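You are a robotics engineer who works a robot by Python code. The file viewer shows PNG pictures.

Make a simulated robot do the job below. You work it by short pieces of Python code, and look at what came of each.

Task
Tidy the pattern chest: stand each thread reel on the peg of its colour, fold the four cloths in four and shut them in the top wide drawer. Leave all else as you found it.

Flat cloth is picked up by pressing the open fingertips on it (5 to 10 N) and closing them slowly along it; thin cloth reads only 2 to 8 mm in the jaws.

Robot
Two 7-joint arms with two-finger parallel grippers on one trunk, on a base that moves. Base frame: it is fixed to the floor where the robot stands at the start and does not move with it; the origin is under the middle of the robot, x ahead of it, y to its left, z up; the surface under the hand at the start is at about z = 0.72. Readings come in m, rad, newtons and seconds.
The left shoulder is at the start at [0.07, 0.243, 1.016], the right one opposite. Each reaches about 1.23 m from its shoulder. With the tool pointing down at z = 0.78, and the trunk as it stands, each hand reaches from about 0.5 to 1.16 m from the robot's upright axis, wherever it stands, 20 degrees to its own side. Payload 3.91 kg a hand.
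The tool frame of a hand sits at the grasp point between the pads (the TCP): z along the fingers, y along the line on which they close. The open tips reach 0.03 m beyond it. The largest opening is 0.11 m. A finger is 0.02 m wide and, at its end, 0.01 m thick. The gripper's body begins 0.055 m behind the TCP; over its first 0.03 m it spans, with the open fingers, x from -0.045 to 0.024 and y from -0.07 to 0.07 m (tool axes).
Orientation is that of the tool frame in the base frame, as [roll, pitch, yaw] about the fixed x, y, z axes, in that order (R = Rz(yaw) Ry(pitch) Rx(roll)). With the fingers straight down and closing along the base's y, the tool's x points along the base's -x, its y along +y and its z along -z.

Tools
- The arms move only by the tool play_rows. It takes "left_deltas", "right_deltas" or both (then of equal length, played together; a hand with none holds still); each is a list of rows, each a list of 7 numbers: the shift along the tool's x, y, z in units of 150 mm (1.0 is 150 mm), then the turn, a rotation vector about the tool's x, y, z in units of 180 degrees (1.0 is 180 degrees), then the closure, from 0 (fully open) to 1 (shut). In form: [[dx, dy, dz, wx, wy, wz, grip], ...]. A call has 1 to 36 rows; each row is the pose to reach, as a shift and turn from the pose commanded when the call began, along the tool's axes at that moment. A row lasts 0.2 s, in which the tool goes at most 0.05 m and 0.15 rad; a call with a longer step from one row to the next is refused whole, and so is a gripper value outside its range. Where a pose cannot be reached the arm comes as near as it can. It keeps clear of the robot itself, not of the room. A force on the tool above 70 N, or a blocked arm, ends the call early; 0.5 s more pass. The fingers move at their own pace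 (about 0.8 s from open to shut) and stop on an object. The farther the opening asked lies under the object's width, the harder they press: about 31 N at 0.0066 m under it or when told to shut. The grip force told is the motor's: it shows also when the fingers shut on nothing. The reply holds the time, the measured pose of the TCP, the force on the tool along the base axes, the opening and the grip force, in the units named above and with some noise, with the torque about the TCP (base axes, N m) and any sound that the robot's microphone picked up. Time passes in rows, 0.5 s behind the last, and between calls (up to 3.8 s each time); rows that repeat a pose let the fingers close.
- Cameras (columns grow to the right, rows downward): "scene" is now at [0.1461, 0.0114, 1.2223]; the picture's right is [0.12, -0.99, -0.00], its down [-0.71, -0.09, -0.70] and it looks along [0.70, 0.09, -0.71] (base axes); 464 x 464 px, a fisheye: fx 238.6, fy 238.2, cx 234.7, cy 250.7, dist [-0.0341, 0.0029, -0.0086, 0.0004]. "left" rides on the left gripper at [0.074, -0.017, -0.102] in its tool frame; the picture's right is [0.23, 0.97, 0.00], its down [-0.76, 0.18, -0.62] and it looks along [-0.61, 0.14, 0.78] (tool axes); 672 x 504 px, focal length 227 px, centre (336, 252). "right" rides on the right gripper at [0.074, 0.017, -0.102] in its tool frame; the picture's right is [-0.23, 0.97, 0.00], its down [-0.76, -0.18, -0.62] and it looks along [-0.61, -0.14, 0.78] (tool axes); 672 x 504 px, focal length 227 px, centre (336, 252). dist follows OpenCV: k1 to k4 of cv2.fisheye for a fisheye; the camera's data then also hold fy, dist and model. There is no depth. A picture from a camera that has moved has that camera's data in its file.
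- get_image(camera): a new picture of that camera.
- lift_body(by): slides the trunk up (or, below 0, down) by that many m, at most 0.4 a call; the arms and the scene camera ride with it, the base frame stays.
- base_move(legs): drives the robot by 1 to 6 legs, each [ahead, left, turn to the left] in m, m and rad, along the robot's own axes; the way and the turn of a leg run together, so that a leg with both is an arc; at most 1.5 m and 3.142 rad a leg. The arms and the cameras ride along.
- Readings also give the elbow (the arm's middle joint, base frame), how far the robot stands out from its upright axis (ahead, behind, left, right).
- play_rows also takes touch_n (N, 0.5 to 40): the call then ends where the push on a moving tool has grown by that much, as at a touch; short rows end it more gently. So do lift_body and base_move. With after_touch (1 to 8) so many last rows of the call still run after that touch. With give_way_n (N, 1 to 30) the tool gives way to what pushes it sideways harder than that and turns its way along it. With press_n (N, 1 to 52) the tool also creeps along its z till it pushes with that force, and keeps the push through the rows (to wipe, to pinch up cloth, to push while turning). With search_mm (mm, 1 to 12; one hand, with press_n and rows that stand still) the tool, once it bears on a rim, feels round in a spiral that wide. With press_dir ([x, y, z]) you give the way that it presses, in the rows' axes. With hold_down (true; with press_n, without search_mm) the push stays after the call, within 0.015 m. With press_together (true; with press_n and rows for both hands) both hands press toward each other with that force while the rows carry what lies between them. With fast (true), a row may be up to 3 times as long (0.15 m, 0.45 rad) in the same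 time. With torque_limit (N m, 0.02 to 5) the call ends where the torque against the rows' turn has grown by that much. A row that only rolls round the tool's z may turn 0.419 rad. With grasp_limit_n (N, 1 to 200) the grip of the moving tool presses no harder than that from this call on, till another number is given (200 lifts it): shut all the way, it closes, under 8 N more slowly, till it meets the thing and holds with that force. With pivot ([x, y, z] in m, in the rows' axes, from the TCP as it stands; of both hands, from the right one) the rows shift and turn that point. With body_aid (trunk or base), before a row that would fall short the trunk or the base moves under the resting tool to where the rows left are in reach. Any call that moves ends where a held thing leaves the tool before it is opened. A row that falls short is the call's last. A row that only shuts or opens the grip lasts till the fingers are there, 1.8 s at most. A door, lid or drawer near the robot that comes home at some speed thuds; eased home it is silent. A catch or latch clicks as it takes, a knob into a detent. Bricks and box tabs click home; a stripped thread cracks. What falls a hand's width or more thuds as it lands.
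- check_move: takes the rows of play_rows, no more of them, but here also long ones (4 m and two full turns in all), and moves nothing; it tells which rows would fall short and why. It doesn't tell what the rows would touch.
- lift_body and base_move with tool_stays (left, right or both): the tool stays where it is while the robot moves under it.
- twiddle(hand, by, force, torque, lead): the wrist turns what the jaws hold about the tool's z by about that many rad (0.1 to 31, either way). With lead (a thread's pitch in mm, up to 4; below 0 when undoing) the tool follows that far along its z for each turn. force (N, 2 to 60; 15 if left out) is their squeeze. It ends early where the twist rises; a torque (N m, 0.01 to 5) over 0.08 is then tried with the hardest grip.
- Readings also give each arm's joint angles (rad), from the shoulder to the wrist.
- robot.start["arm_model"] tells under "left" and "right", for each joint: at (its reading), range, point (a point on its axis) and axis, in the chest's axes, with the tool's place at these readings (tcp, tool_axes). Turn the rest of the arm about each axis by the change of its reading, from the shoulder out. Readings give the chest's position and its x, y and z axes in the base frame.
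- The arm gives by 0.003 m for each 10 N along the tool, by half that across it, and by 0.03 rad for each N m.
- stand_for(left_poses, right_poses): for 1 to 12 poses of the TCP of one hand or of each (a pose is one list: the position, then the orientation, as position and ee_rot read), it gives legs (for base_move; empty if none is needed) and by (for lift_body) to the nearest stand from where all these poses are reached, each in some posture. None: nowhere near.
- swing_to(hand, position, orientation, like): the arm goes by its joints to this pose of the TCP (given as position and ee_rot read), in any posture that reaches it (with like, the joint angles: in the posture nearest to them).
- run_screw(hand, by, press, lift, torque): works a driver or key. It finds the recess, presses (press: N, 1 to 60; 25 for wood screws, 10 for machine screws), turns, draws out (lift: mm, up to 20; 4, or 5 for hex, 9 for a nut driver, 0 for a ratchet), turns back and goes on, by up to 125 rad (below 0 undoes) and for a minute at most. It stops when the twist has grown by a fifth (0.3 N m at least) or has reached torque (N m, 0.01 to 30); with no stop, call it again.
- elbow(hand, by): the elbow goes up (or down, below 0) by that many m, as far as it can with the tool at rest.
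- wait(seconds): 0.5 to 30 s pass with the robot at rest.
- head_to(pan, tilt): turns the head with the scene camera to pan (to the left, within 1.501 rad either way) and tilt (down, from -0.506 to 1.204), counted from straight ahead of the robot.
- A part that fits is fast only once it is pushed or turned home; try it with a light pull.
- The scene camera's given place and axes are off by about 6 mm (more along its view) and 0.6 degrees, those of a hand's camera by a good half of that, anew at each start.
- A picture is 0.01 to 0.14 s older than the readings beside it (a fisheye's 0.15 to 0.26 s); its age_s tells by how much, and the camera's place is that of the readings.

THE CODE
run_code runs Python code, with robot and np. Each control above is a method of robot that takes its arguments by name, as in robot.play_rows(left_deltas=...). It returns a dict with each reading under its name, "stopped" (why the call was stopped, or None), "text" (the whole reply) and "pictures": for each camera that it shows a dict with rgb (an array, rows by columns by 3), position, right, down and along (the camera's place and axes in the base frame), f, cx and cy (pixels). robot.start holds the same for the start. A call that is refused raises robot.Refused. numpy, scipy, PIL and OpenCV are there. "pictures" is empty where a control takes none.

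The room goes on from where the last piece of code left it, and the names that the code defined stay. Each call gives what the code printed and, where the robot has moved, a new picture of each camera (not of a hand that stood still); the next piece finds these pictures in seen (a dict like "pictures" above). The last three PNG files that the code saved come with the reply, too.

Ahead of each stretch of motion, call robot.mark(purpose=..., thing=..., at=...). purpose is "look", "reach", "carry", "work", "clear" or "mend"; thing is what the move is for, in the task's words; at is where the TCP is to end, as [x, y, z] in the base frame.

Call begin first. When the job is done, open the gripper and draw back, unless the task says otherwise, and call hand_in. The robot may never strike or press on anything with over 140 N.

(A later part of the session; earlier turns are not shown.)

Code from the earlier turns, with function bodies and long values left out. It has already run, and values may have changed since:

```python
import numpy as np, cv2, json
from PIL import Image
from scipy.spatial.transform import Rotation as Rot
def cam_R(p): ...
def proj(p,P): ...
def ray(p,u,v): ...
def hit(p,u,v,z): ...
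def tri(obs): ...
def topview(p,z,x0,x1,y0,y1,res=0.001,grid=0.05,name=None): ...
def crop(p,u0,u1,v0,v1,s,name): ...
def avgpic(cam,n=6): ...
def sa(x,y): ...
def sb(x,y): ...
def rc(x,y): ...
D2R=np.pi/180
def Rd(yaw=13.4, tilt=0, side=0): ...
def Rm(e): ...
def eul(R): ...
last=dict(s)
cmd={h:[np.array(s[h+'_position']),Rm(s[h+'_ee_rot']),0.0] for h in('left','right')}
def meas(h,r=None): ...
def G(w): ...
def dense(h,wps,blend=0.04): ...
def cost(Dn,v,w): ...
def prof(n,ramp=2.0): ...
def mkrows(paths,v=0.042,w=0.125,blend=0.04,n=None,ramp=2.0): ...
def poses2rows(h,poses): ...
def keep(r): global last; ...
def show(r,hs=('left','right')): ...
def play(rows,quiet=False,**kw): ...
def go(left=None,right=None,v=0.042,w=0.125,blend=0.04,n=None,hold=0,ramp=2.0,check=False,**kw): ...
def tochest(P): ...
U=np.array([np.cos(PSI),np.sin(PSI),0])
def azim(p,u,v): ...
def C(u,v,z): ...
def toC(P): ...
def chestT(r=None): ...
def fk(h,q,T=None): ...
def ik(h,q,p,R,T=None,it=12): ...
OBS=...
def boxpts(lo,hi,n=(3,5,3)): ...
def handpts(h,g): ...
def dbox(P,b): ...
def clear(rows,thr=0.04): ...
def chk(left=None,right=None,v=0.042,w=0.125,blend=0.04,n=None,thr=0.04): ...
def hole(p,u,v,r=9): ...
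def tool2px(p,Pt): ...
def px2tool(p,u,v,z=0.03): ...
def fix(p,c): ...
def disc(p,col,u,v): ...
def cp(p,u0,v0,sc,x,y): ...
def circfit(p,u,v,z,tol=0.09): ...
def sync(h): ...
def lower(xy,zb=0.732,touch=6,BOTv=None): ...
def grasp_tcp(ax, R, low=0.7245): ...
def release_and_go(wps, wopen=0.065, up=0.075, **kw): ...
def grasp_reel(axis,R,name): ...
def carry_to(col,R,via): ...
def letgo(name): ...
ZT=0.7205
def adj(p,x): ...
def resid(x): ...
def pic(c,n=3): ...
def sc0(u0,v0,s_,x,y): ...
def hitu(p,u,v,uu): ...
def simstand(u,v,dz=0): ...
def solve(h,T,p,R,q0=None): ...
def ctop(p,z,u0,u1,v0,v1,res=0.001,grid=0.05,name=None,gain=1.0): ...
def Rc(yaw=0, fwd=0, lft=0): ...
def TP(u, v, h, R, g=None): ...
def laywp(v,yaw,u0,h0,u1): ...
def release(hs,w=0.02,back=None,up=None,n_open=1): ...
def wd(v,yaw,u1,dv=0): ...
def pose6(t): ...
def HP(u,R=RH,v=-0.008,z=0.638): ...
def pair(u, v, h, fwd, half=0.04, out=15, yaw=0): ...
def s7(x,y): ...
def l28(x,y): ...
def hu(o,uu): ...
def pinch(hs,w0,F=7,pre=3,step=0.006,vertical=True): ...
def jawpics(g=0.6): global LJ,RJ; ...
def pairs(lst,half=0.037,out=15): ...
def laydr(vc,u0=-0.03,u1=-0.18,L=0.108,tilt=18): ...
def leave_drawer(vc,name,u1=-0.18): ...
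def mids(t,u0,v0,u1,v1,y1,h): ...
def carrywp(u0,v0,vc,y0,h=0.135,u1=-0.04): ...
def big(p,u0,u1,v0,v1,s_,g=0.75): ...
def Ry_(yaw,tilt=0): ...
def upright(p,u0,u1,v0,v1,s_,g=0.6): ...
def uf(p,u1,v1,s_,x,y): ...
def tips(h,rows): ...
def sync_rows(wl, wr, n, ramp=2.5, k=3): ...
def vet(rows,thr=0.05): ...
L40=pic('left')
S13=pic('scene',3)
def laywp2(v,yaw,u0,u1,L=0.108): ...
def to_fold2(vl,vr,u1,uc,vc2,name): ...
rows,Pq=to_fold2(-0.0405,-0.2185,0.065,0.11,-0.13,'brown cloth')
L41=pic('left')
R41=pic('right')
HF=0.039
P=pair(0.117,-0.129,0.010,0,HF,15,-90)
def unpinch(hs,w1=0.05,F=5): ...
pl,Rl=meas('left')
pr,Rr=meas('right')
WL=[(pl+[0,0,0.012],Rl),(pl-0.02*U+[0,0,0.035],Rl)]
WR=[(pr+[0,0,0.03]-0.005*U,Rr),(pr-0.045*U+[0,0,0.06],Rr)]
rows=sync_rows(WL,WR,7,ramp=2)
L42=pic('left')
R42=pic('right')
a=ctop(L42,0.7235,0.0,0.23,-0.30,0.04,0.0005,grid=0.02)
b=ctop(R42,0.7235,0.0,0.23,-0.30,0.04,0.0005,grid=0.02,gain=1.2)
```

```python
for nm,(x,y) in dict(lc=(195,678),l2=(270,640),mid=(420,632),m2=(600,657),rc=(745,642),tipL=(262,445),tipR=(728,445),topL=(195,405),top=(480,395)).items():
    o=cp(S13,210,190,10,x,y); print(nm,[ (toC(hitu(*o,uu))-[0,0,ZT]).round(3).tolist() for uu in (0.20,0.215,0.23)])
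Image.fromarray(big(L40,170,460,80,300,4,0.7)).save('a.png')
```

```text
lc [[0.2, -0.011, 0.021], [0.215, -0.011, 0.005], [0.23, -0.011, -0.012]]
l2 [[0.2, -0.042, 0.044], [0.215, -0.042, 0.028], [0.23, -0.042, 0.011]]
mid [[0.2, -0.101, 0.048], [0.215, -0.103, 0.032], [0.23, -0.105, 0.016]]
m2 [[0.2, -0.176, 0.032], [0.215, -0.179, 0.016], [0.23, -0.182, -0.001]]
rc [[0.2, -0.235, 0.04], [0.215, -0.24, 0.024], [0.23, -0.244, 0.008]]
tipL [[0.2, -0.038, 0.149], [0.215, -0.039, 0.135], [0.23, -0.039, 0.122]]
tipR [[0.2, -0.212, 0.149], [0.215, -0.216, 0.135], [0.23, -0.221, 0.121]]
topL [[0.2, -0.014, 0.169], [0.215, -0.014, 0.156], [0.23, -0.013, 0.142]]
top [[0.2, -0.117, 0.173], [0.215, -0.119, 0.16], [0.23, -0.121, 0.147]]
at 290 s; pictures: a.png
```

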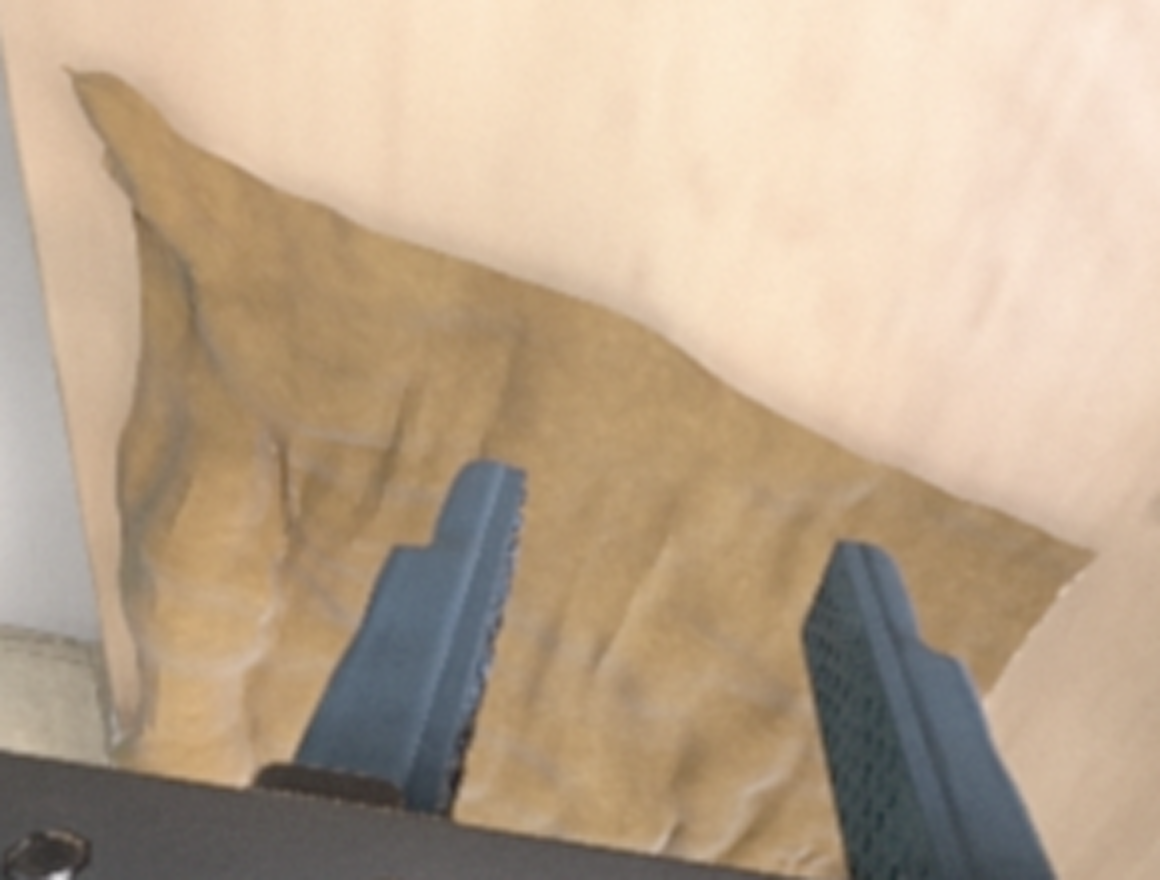

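```python
sync('left'); sync('right')
tg=pl-0.028*U+[0,0,0.004]
r=go(left=[(tg,Rl)],v=0.012)
sync('left')
d=cmd['left'][1].T@np.array([0,0,-1.])
gs=[1.0]*3+[G(w) for w in (0.012,0.022,0.032,0.042,0.052,0.06)]
r=play({'left':np.array([np.r_[np.zeros(6),g] for g in gs])},press_n=4,press_dir=d.round(4).tolist())
sync('left')
r=go(left=[(meas('left')[0]+[0,0,0.03]+0.003*U,),(meas('left')[0]+[0,0,0.06]+0.015*U,None,G(0.05))],v=0.02)
L43=pic('left'); R43=pic('right')
a=ctop(L43,0.7235,0.0,0.23,-0.30,0.04,0.0005,grid=0.02); b=ctop(R43,0.7235,0.0,0.23,-0.30,0.04,0.0005,grid=0.02,gain=1.2)
Image.fromarray(np.hstack([a,b])).save('a.png')
Image.fromarray(np.vstack([big(L43,110,560,50,270,3,0.7),big(R43,120,570,90,300,3,0.6)])).save('b.png')
```

```text
t 290.9 stopped: None
  left [ 0.6713 -0.0882  0.7563] err [ 0.   0.3 -0.3] rot err [0.13 0.15 0.01] F [-0.3, 0.1, 0.6] open 0.0026 gf 30.4
  > left joints allow a turn about the tool's z of: [0.873, -4.887]
  > stops so far: 1, the hardest at 94 N
t 294.7 stopped: None
  left [ 0.6718 -0.0879  0.7529] err [0. 0. 0.] rot err [-0.03 -0.12 -0.16] F [-0.2, 0.3, 4.0] open 0.0597 gf 0.0
  > left joints allow a turn about the tool's z of: [0.873, -4.887]
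  > stops so far: 1, the hardest at 94 N
t 296.3 stopped: None
  left [ 0.6857 -0.0846  0.8122] err [-0.7 -0.2 -0.7] rot err [ 0.23 -0.24  0.47] F [-0.2, -0.4, 0.0] open 0.0509 gf 0.1
  > left joints allow a turn about the tool's z of: [0.873, -4.887]
  > stops so far: 1, the hardest at 94 N
at 296 s; pictures: scene, left, a.png, b.png
```

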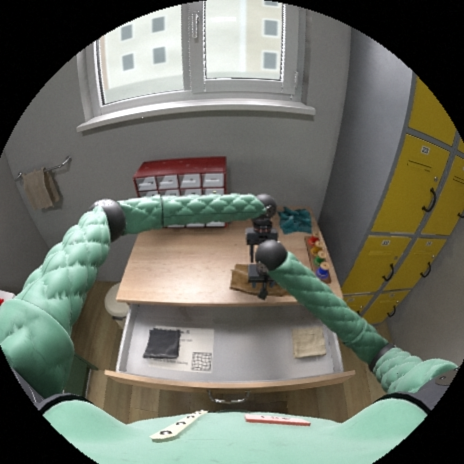

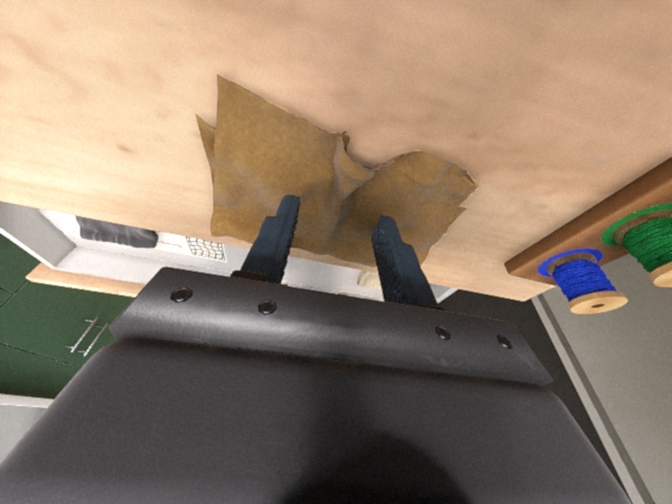

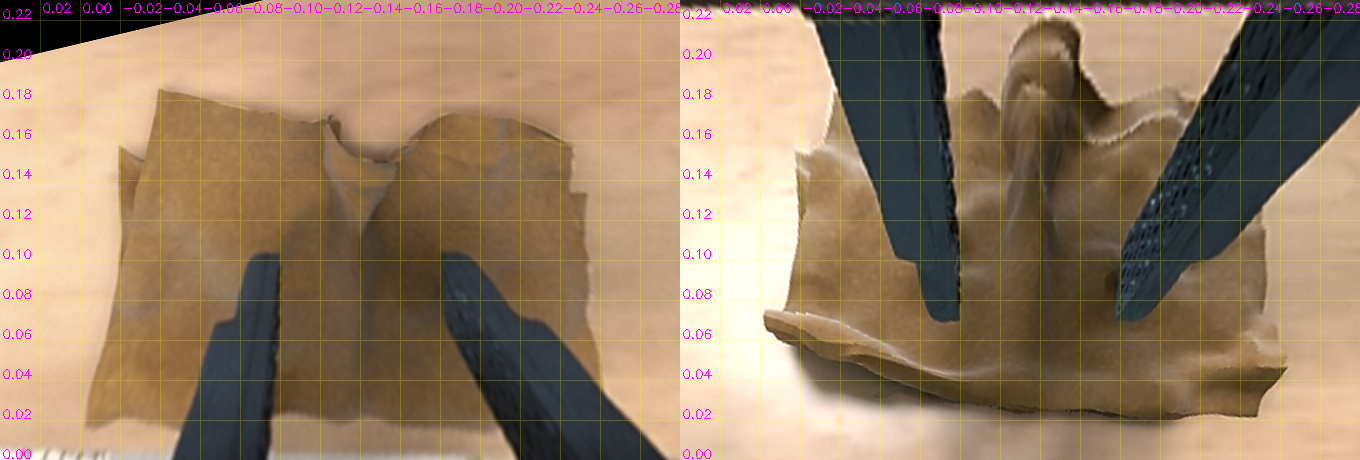

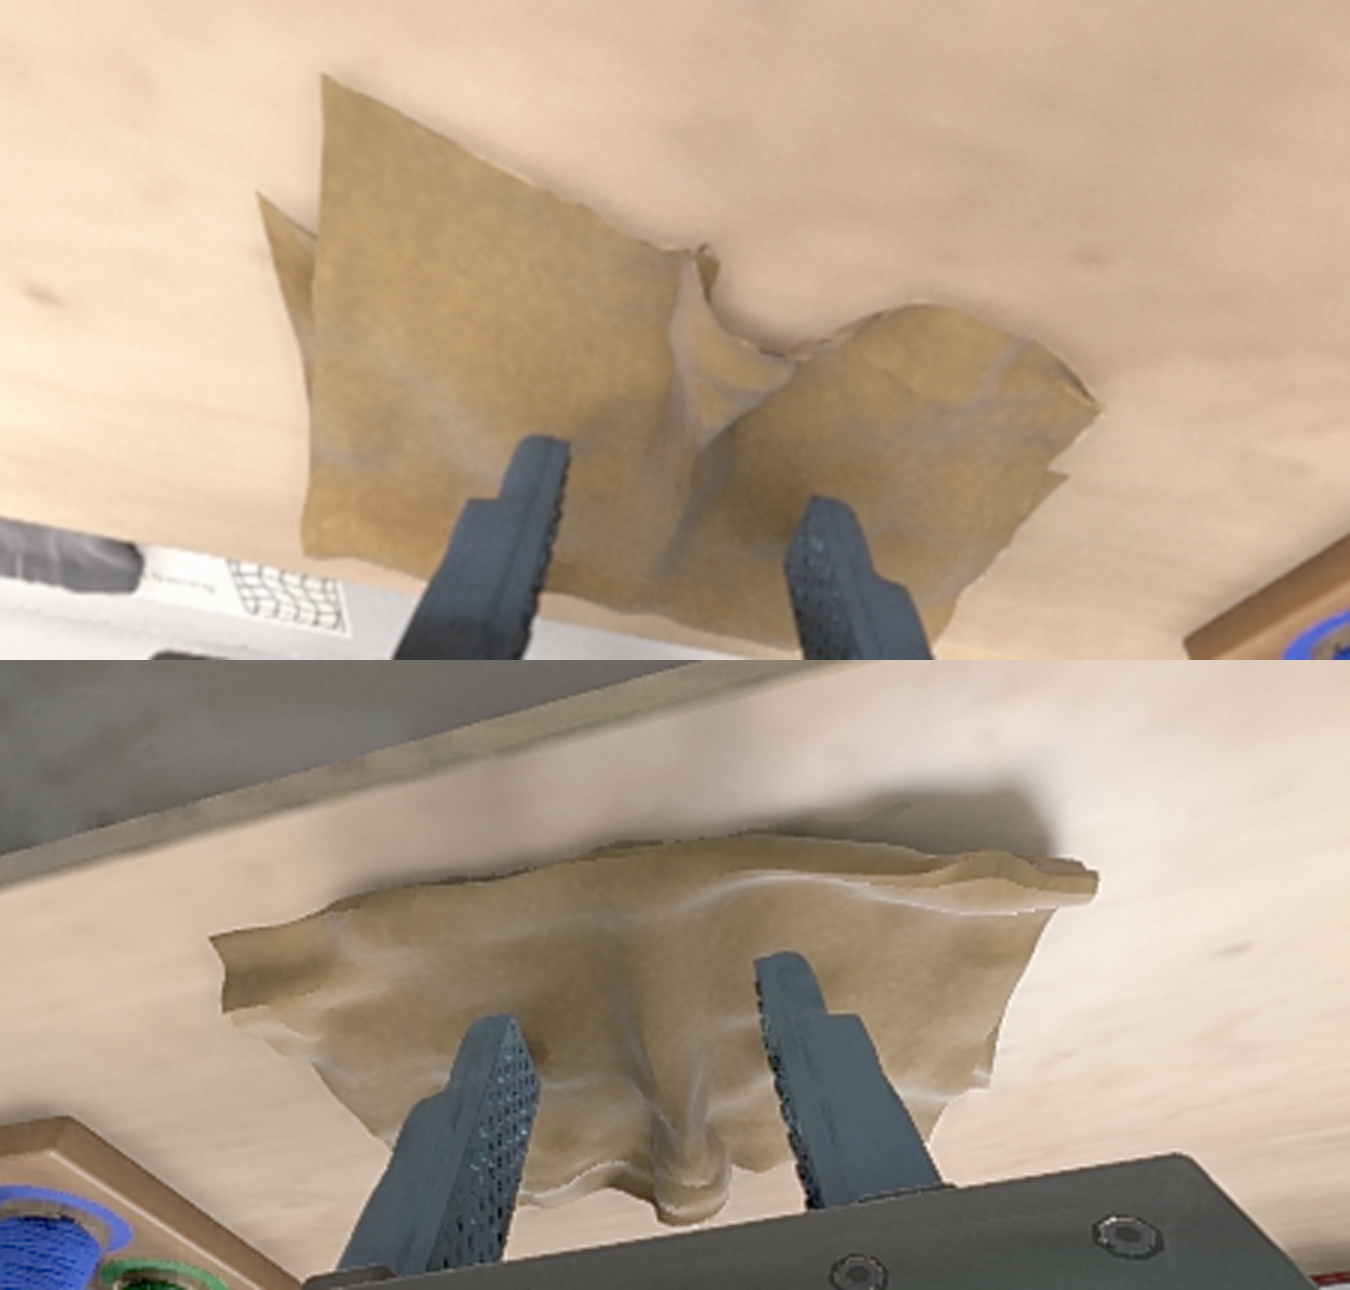

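```python
L43=pic('left',6); R43=pic('right',6); S14=pic('scene',8)
Image.fromarray(np.hstack([big(L43,180,270,60,260,6,0.7),big(L43,400,490,100,300,6,0.7)])).save('a.png')
Image.fromarray(np.hstack([big(R43,170,290,140,280,7,0.55),big(R43,400,500,130,270,7,0.55)])).save('b.png')
crop(S14,220,305,245,305,14,'c.png')
```

```text
at 296 s; pictures: a.png, b.png, c.png
```

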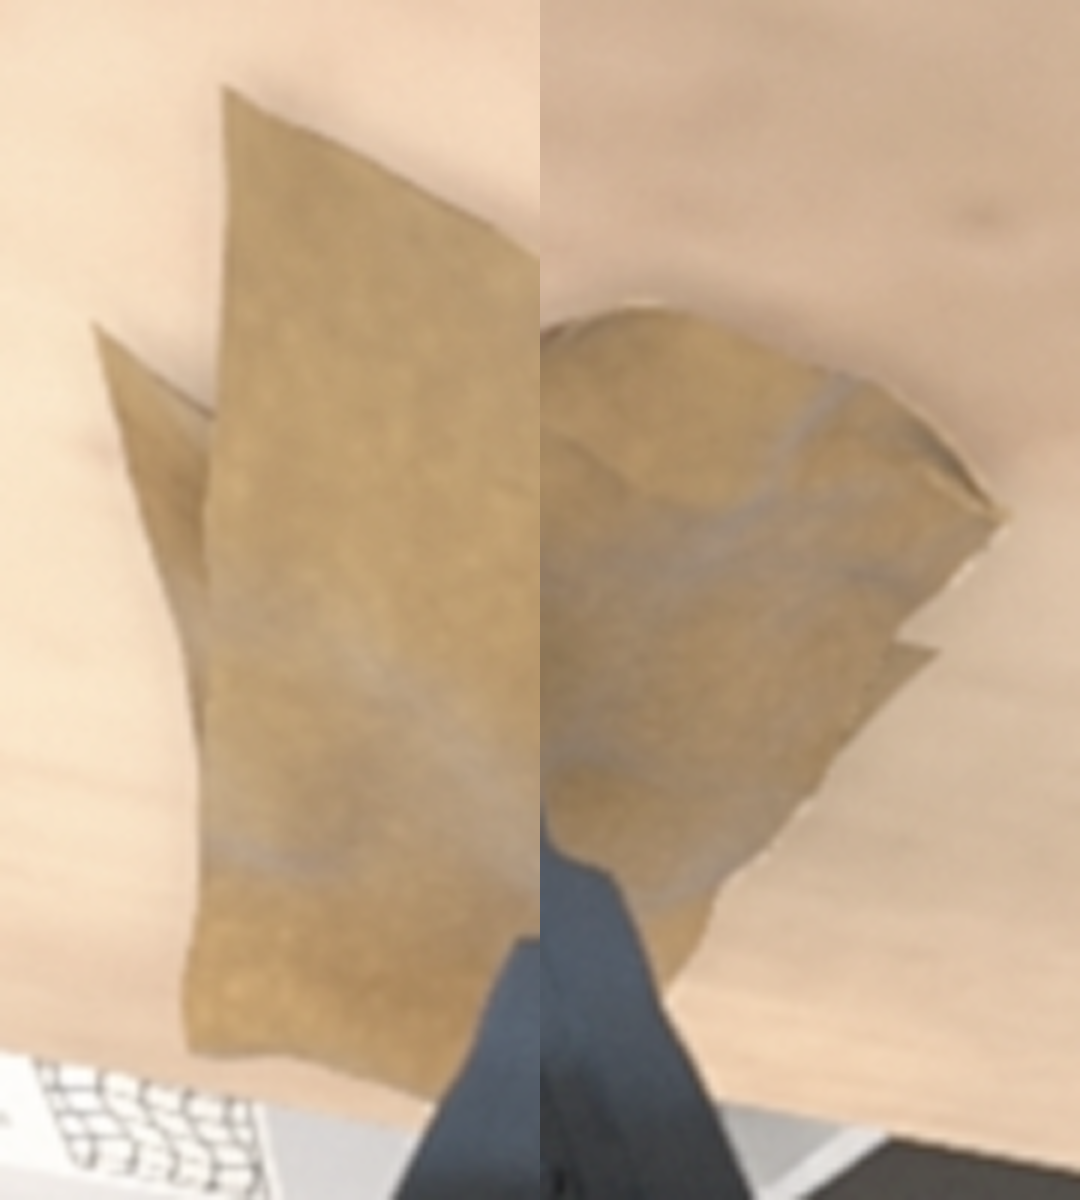

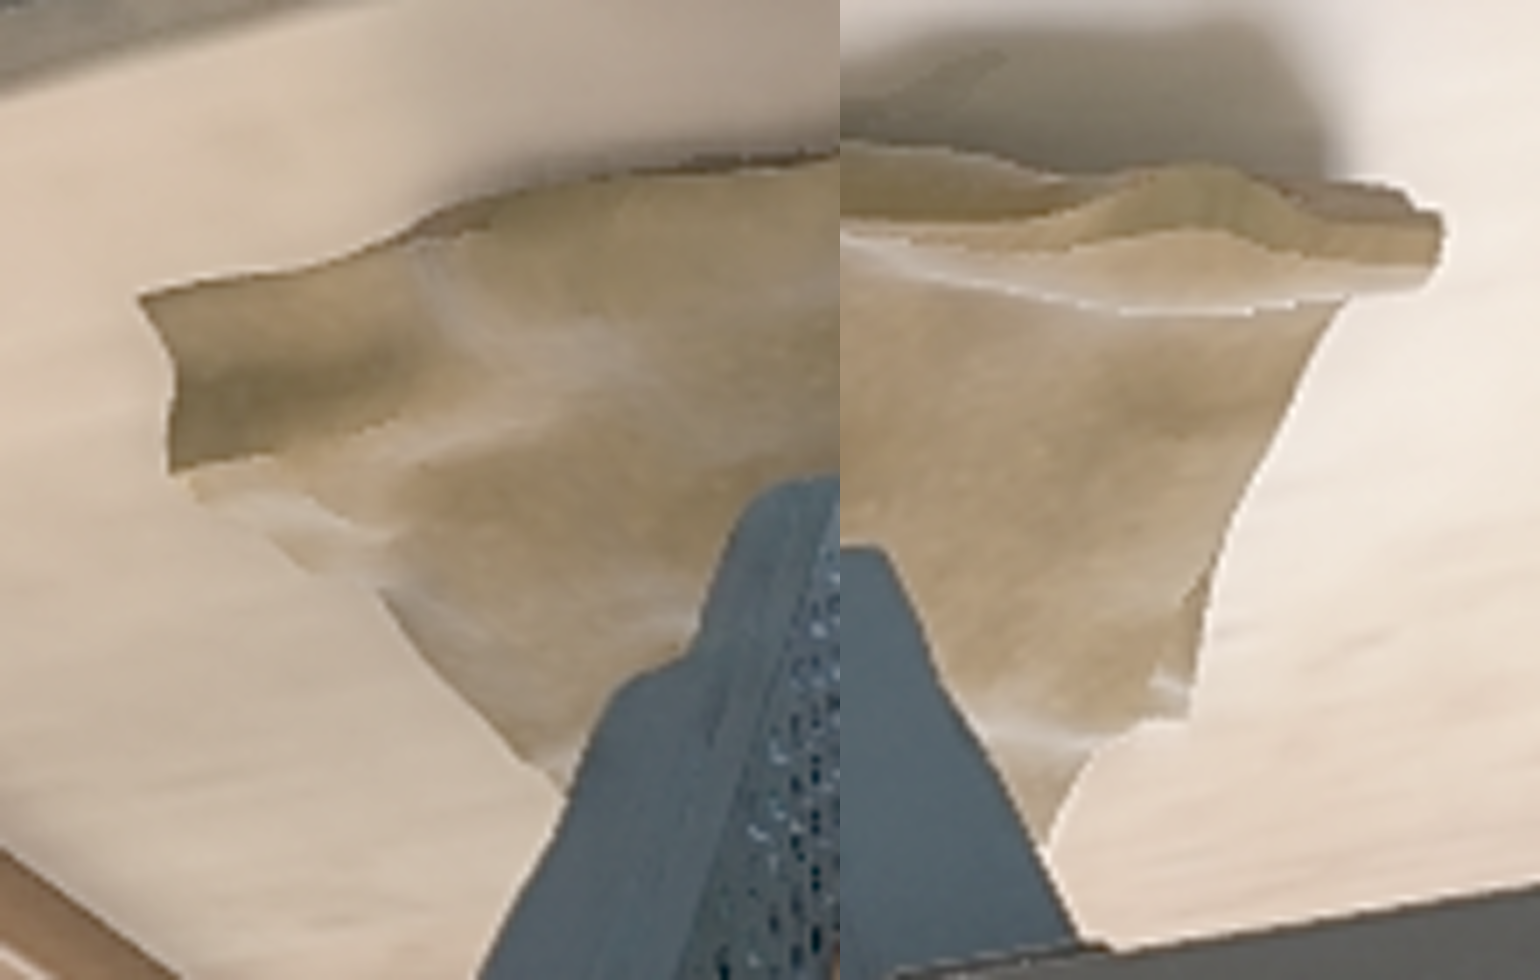

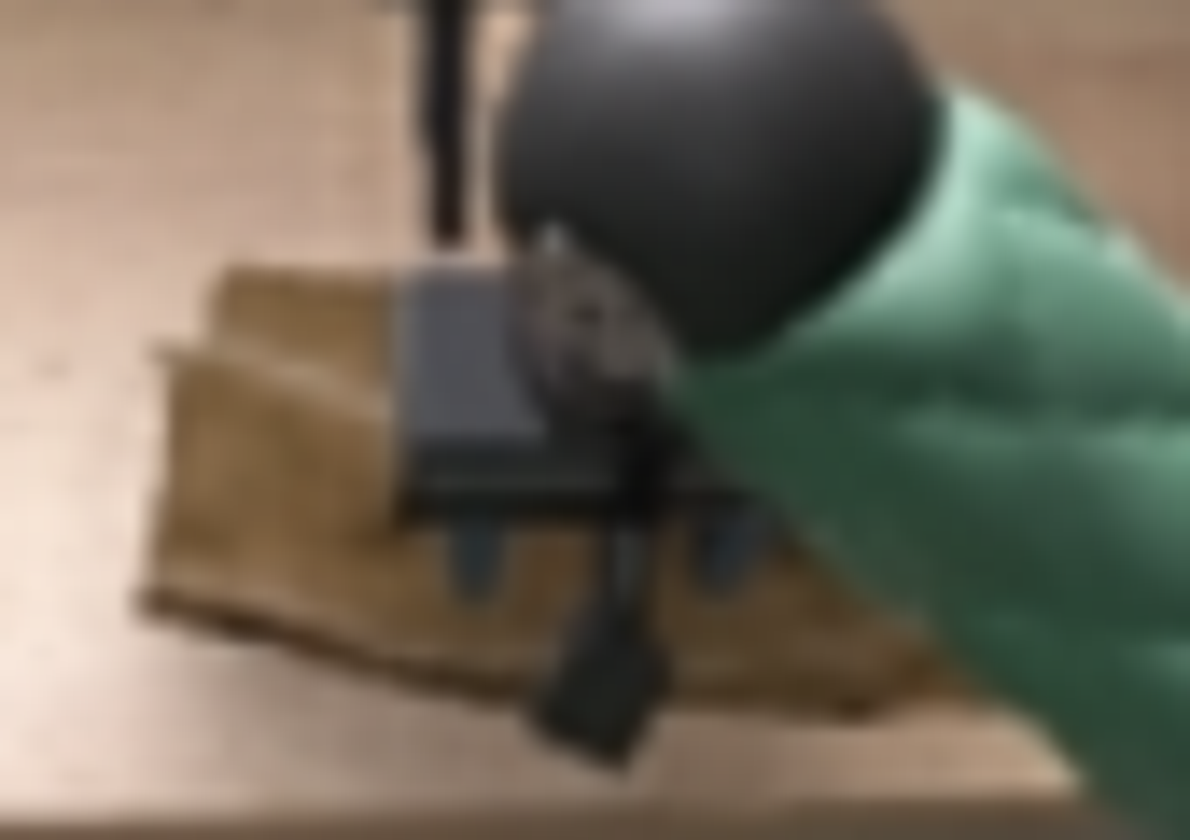

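```python
ps=pic('scene',4); pl=pic('left',3); pr=pic('right',3)
Image.fromarray(ps['rgb']).resize((928,928),Image.LANCZOS).save('s.png')
a=ctop(pl,ZT+0.004,-0.03,0.27,-0.32,0.06,res=0.0006,gain=1.3); b=ctop(pr,ZT+0.004,-0.03,0.27,-0.32,0.06,res=0.0006,gain=1.3)
Image.fromarray(np.hstack([a,b])).save('t.png')
Image.fromarray(np.hstack([pl['rgb'],pr['rgb']])).save('h.png')
print(OBS)
```

```text
{'locker': ([0.145, -1.3, 0], [0.7, -0.528, 2]), 'lockhandles': ([0.09, -1.3, 0], [0.2, -0.72, 2]), 'wall': ([0.59, -2, 0], [1, 2, 3]), 'cab': ([0.411, -0.003, 0.7], [0.6, 0.42, 1.06]), 'chest': ([-0.004, -0.46, 0.685], [0.6, 0.44, 0.721]), 'pegs': ([0.09, -0.43, 0.7], [0.33, -0.365, 0.79]), 'sill': ([0.5, -0.5, 1.22], [0.7, 1.2, 1.35]), 'rwall': ([-2, -2, 0], [1, -1.22, 3]), 'green': ([-2, 0.85, 0], [-0.12, 1.5, 0.95]), 'dfront': ([-0.316, -0.445, 0.59], [-0.29, 0.425, 0.687]), 'dinner': ([-0.29, -0.42, 0.6], [-0.278, 0.405, 0.662]), 'dleft': ([-0.3, 0.383, 0.6], [0, 0.41, 0.662]), 'dright': ([-0.3, -0.425, 0.6], [0, -0.398, 0.662]), 'dfloor': ([-0.3, -0.42, 0.59], [0.0, 0.4, 0.609]), 'cabhandles': ([0.396, 0.015, 0.75], [0.42, 0.4, 1.04])}
at 296 s; pictures: s.png, t.png, h.png
```

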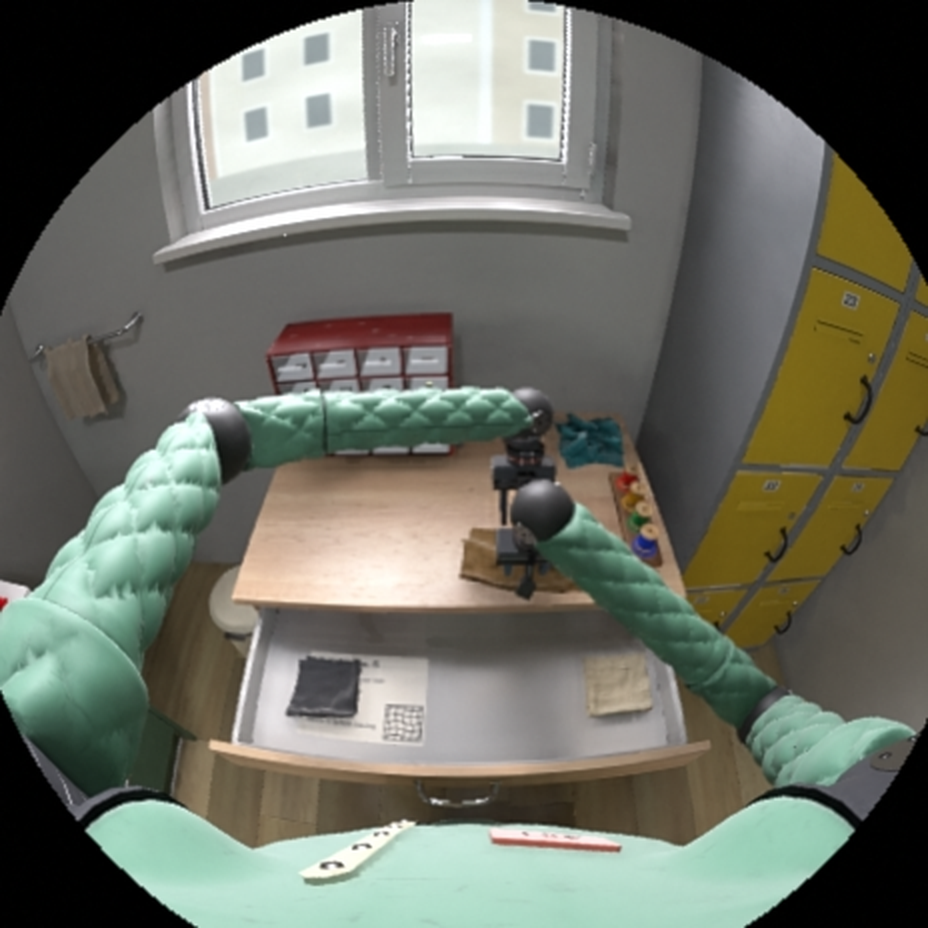

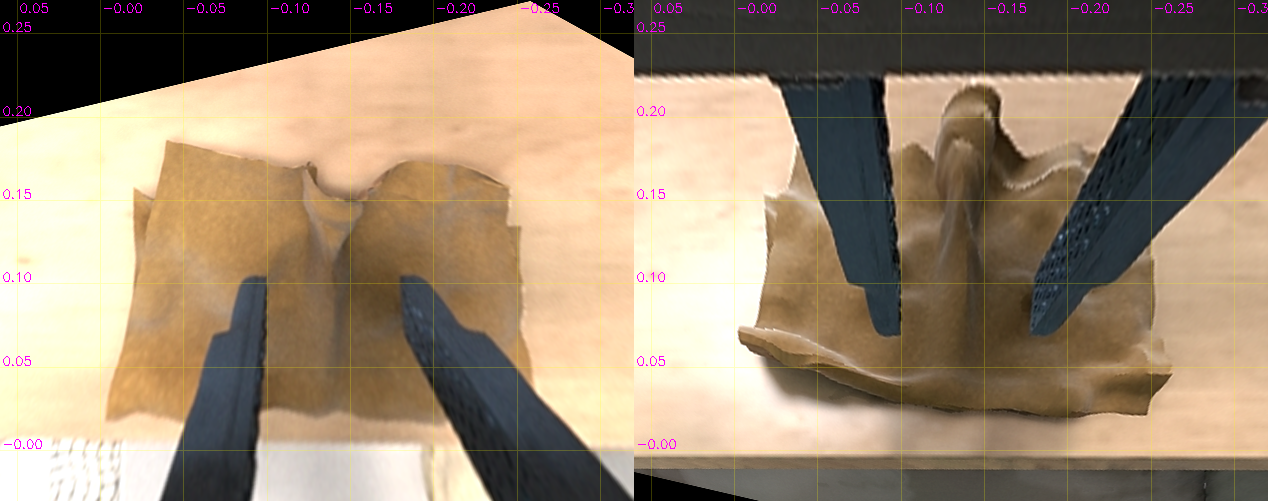

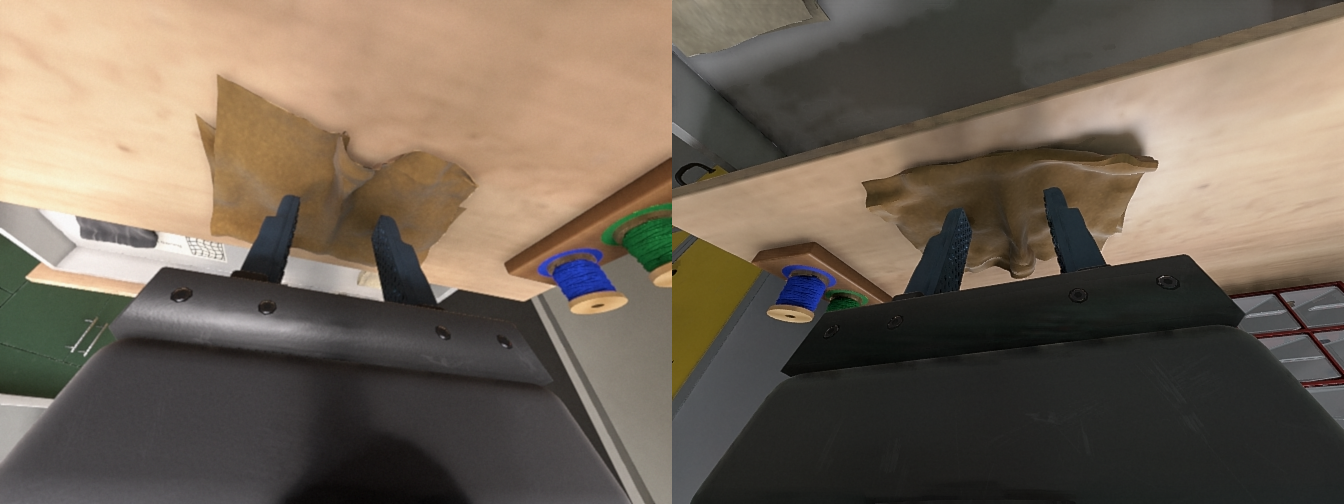

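```python
for h in('left','right'): sync(h); print(h,toC(cmd[h][0]).round(3),cmd[h][2],np.round(last[h+'_joint angles'],2))
print([ (j['range']) for j in robot.start['arm_model']['left']['joints']] if isinstance(robot.start['arm_model']['left'],dict) and 'joints' in robot.start['arm_model']['left'] else robot.start['arm_model']['left'].keys())
def RL(lean,dy=0): return Rot.from_euler('z',dy*D2R).as_matrix()@Rc(-180,-lean)
def RR(lean,dy=0): return Rot.from_euler('z',dy*D2R).as_matrix()@Rc(0,lean)
print(Rot.from_matrix(RL(15).T@cmd['left'][1]).magnitude(),Rot.from_matrix(RR(15).T@cmd['right'][1]).magnitude())
WL=[TP(0.160,-0.067,0.04,RL(10,-8),G(0.03)),TP(0.160,-0.067,0.009,RL(10,-8),G(0.03))]
WR=[TP(0.163,-0.217,0.04,RR(10,-12),G(0.03)),TP(0.165,-0.217,0.009,RR(10,-12),G(0.03))]
chk(left=WL,right=WR,v=0.025,blend=0.02)
for (u,h,ln) in[(0.05,0.27,5),(-0.04,0.25,5),(0.305,0.01,0),(0.305,0.01,-10)]:
    print(u,h); chk(left=[TP(u,-0.054,h,RL(ln))],right=[TP(u,-0.226,h,RR(ln))])
a=ctop(pl,ZT+0.006,0.11,0.21,-0.28,0.0,res=0.00025,grid=0.01,gain=1.2); b=ctop(pr,ZT+0.006,0.11,0.21,-0.28,0.0,res=0.00025,grid=0.01,gain=1.6)
Image.fromarray(np.vstack([a,b])).save('t.png')
```

```text
left [ 0.152 -0.129  0.812] 0.5454545454545454 [ 1.31  0.24 -1.69  1.41  1.57 -1.45 -1.96]
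right [ 0.026 -0.129  0.81 ] 0.5454545454545454 [ 0.39  0.49 -0.73  2.11  0.45 -1.84  0.88]
dict_keys(['at', 'range', 'point', 'axis', 'slides', 'tcp', 'tool_axes'])
0.012777725868602688 0.0035642133131415757
10 rows: every row is in reach
   left end q [ 1.27  0.31 -1.74  1.4   1.48 -1.37 -2.16] elbow [0.402 0.338 1.101]
   right end q [ 0.48  0.46 -0.62  1.74  0.53 -1.74  0.84] elbow [ 0.356 -0.533  0.837]
  close: {('left', 'fing', 'chest'): (0.007, 9), ('right', 'fing', 'chest'): (0.007, 9), ('L-R', 'body', 'body'): (0.004, 6), ('L-R', 'body', 'fing'): (0.018, 4), ('L-R', 'body', 'wrist'): (0.012, 5), ('L-R', 'body', 'fore'): (0.039, 5), ('L-R', 'fing', 'body'): (0.019, 4), ('L-R', 'fing', 'fing'): (0.039, 3), ('L-R', 'wrist', 'body'): (0.011, 4), ('L-R', 'fore', 'body'): (0.033, 5)}
0.05 0.27
8 rows: every row is in reach
   left end q [ 1.52  0.48 -1.61  1.92  1.59 -1.54 -1.7 ] elbow [0.376 0.422 1.233]
   right end q [ 0.81  0.73 -0.75  2.15  1.13 -2.01  1.06] elbow [ 0.45  -0.635  0.991]
  close: {('L-R', 'body', 'body'): (0.003, 5), ('L-R', 'body', 'fing'): (0.012, 4), ('L-R', 'body', 'wrist'): (0.012, 4), ('L-R', 'body', 'fore'): (0.036, 4), ('L-R', 'fing', 'body'): (0.011, 4), ('L-R', 'fing', 'fing'): (0.038, 3), ('L-R', 'wrist', 'body'): (0.011, 4), ('L-R', 'fore', 'body'): (0.037, 4)}
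-0.04 0.25
9 rows: every row is in reach
   left end q [ 1.49  0.5  -1.63  2.11  1.55 -1.52 -1.54] elbow [0.368 0.431 1.22 ]
   right end q [ 0.71  0.79 -0.74  2.34  1.13 -2.01  1.17] elbow [ 0.412 -0.671  0.975]
  close: {('L-R', 'body', 'body'): (0.004, 4), ('L-R', 'body', 'fing'): (0.016, 5), ('L-R', 'body', 'wrist'): (0.012, 4), ('L-R', 'body', 'fore'): (0.037, 5), ('L-R', 'fing', 'body'): (0.016, 5), ('L-R', 'fing', 'fing'): (0.037, 4), ('L-R', 'wrist', 'body'): (0.012, 4), ('L-R', 'fore', 'body'): (0.038, 5)}
0.305 0.01
10 rows: every row is in reach
   left end q [ 1.29  0.22 -1.72  1.09  1.42 -1.26 -2.23] elbow [0.425 0.293 1.108]
   right end q [ 0.76  0.35 -0.68  1.24  0.68 -1.72  0.47] elbow [ 0.461 -0.447  0.907]
  close: {('left', 'body', 'cab'): (0.011, 9), ('left', 'body', 'cabhandles'): (0.027, 9), ('left', 'fing', 'chest'): (0.01, 9), ('right', 'fing', 'chest'): (0.01, 9), ('L-R', 'body', 'body'): (0.005, 4), ('L-R', 'body', 'fing'): (0.005, 5), ('L-R', 'body', 'wrist'): (-0.0, 5), ('L-R', 'body', 'fore'): (0.028, 5), ('L-R', 'fing', 'body'): (0.004, 5), ('L-R', 'fing', 'fing'): (0.038, 4), ('L-R', 'wrist', 'body'): (-0.001, 5), ('L-R', 'wrist', 'wrist'): (0.037, 4), ('L-R', 'fore', 'body'): (0.029, 5)}
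0.305 0.01
10 rows: every row is in reach
   left end q [ 1.3   0.26 -1.76  1.22  1.25 -1.15 -2.08] elbow [0.417 0.317 1.114]
   right end q [ 0.83  0.3  -0.68  1.1   0.74 -1.83  0.43] elbow [ 0.482 -0.417  0.926]
  close: {('left', 'body', 'cab'): (0.029, 9), ('left', 'body', 'cabhandles'): (0.03, 9), ('left', 'fing', 'chest'): (0.008, 9), ('right', 'fing', 'chest'): (0.008, 9), ('L-R', 'body', 'body'): (0.004, 3), ('L-R', 'body', 'fing'): (0.005, 5), ('L-R', 'body', 'wrist'): (-0.019, 4), ('L-R', 'body', 'fore'): (0.02, 4), ('L-R', 'fing', 'body'): (0.005, 5), ('L-R', 'fing', 'fing'): (0.037, 4), ('L-R', 'wrist', 'body'): (-0.019, 4), ('L-R', 'wrist', 'wrist'): (0.019, 4), ('L-R', 'wrist', 'fore'): (0.02, 5), ('L-R', 'fore', 'body'): (0.022, 4), ('L-R', 'fore', 'wrist'): (0.02, 5), ('L-R', 'fore', 'fore'): (0.017, 5)}
at 296 s; pictures: scene, t.png
```

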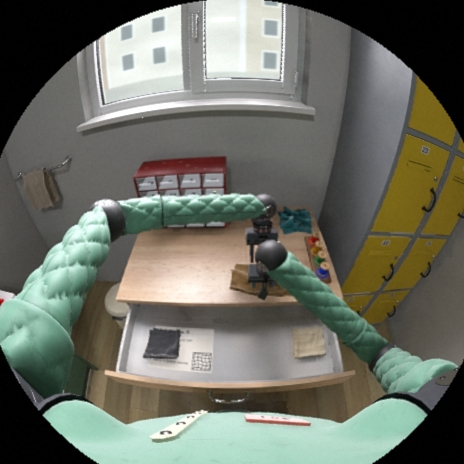

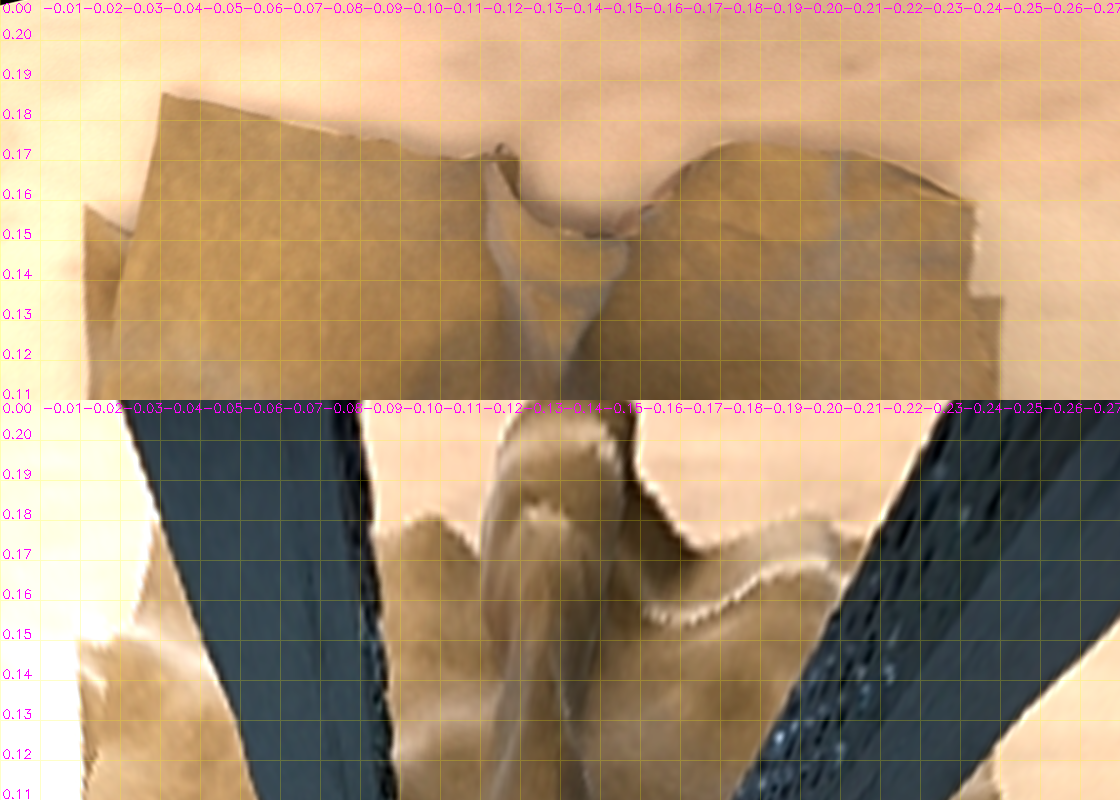

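```python
for h in('left','right'): sync(h)
g=G(0.028)
WL=[TP(0.155,-0.075,0.058,RL(15,0),G(0.04)),TP(0.157,-0.063,0.04,RL(15,0),g),TP(0.157,-0.063,0.010,RL(15,0),g)]
WR=[TP(0.065,-0.215,0.058,RR(15,-3),G(0.04)),TP(0.16,-0.224,0.04,RR(15,-10),g),TP(0.167,-0.220,0.010,RR(15,-10),g)]
rows=sync_rows(WL,WR,11); vet(rows,0.02)
```

```text
every row is in reach
   left end q [ 1.26  0.31 -1.71  1.37  1.55 -1.4  -2.08] elbow [0.399 0.338 1.094]
   right end q [ 0.47  0.49 -0.64  1.77  0.48 -1.67  0.82] elbow [ 0.35  -0.547  0.838]
  close: {('left', 'fing', 'chest'): (0.007, 10), ('right', 'fing', 'chest'): (0.007, 10), ('L-R', 'body', 'body'): (0.015, 10)}
  tip spacing [0.112 0.12  0.142 0.161 0.166 0.163 0.161 0.161 0.16  0.158 0.157]
at 296 s; pictures: scene
```

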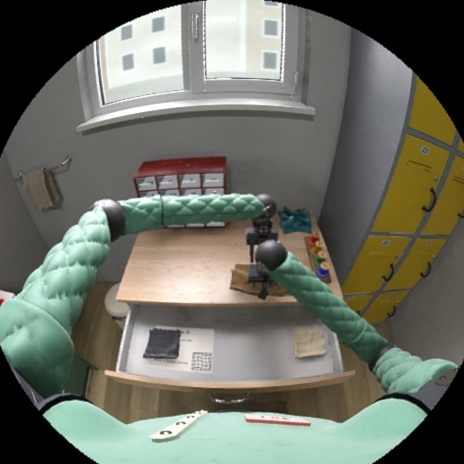

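```python
robot.mark(purpose="mend",thing="brown cloth",at=WL[-1][0].round(4).tolist())
r=play(rows)
pl=pic('left',3); pr=pic('right',3)
a=ctop(pl,ZT+0.005,0.08,0.22,-0.28,0.0,res=0.0003,grid=0.02,gain=1.2); b=ctop(pr,ZT+0.005,0.08,0.22,-0.28,0.0,res=0.0003,grid=0.02,gain=1.6)
Image.fromarray(np.vstack([a,b])).save('t.png')
```

```text
t 299.1 stopped: None
  left [ 0.6834 -0.0174  0.7589] err [ 0.5 -0.3 -0.6] rot err [-0.15  0.27  0.03] F [-0.5, -0.3, 0.7] open 0.0288 gf 0.0
  right [ 0.7135 -0.17    0.7599] err [-0.2 -0.2  0.4] rot err [-0.08 -0.19  0.39] F [-0.2, -0.7, -0.5] open 0.0282 gf 0.0
  > left joints allow a turn about the tool's z of: [0.873, -5.061]
  > right joints allow a turn about the tool's z of: [2.618, -4.363]
  > stops so far: 1, the hardest at 94 N
at 299 s; pictures: scene, right, left, t.png
```

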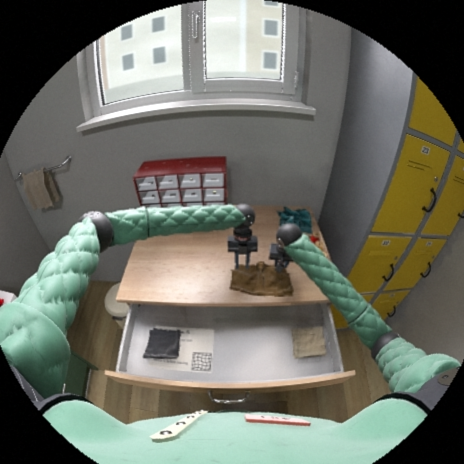

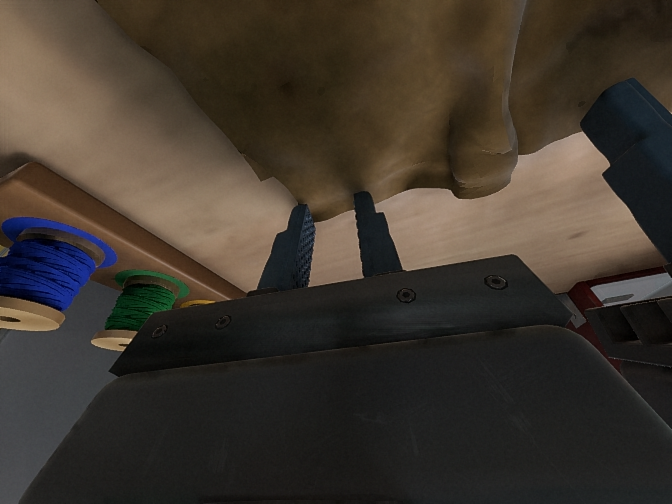

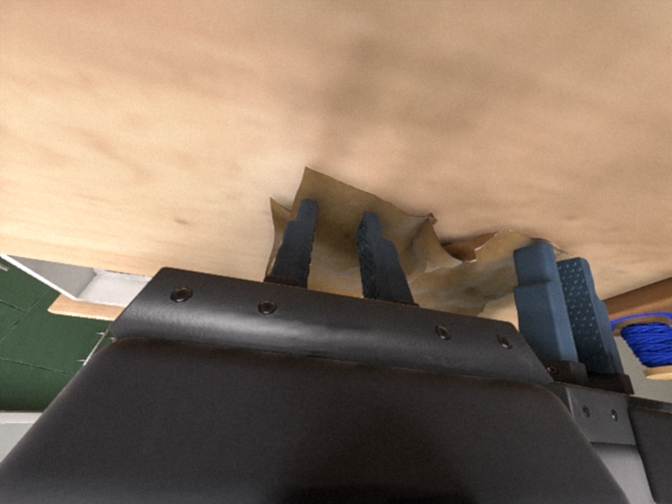

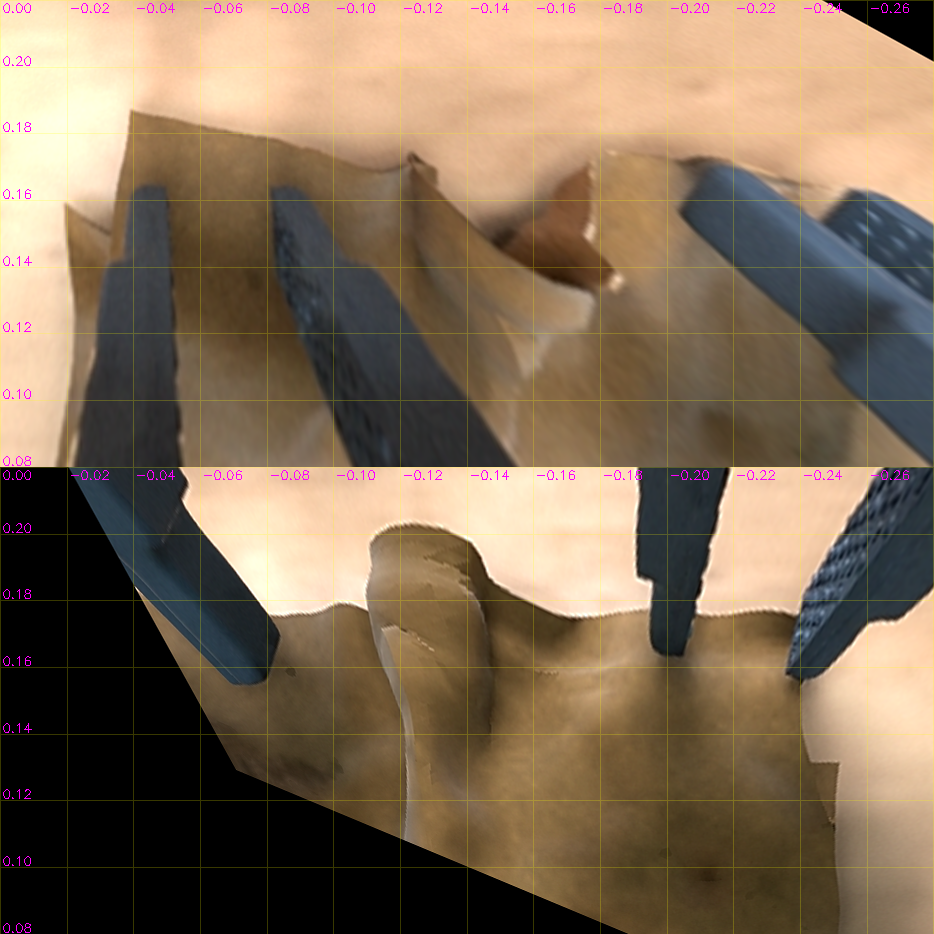

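```python
r=go(left=[TP(0.158,-0.063,0.007,RL(15,0))],right=[TP(0.165,-0.215,0.007,RR(15,-10))],n=2)
r=pinch(['left','right'],0.028,F=7,step=0.005)
jawpics()
```

```text
t 300.0 stopped: None
  left [ 0.6842 -0.0168  0.7562] err [ 0.3  0.1 -0.3] rot err [-0.15  0.27  0.03] F [-0.3, -0.2, 0.4] open 0.0288 gf 0.1
  right [ 0.7107 -0.1651  0.7566] err [0.1 0.3 0.1] rot err [-0.02 -0.13  0.01] F [-0.2, -0.1, -0.1] open 0.0282 gf 0.0
  > left joints allow a turn about the tool's z of: [0.873, -5.061]
  > right joints allow a turn about the tool's z of: [2.618, -4.363]
  > stops so far: 1, the hardest at 94 N
t 307.2 stopped: None
  left [ 0.6847 -0.0175  0.7526] err [0. 0. 0.] rot err [-0.01  0.42 -0.25] F [-1.7, -0.1, 8.3] open 0.0022 gf 4.8
  right [ 0.7106 -0.1653  0.753 ] err [0. 0. 0.] rot err [ 0.22 -0.4  -0.16] F [-1.0, -2.0, 7.6] open 0.0019 gf 30.9
  > left joints allow a turn about the tool's z of: [0.873, -5.061]
  > right joints allow a turn about the tool's z of: [2.443, -4.363]
  > stops so far: 1, the hardest at 94 N
at 307 s; pictures: scene, right, left, jaws.png
```

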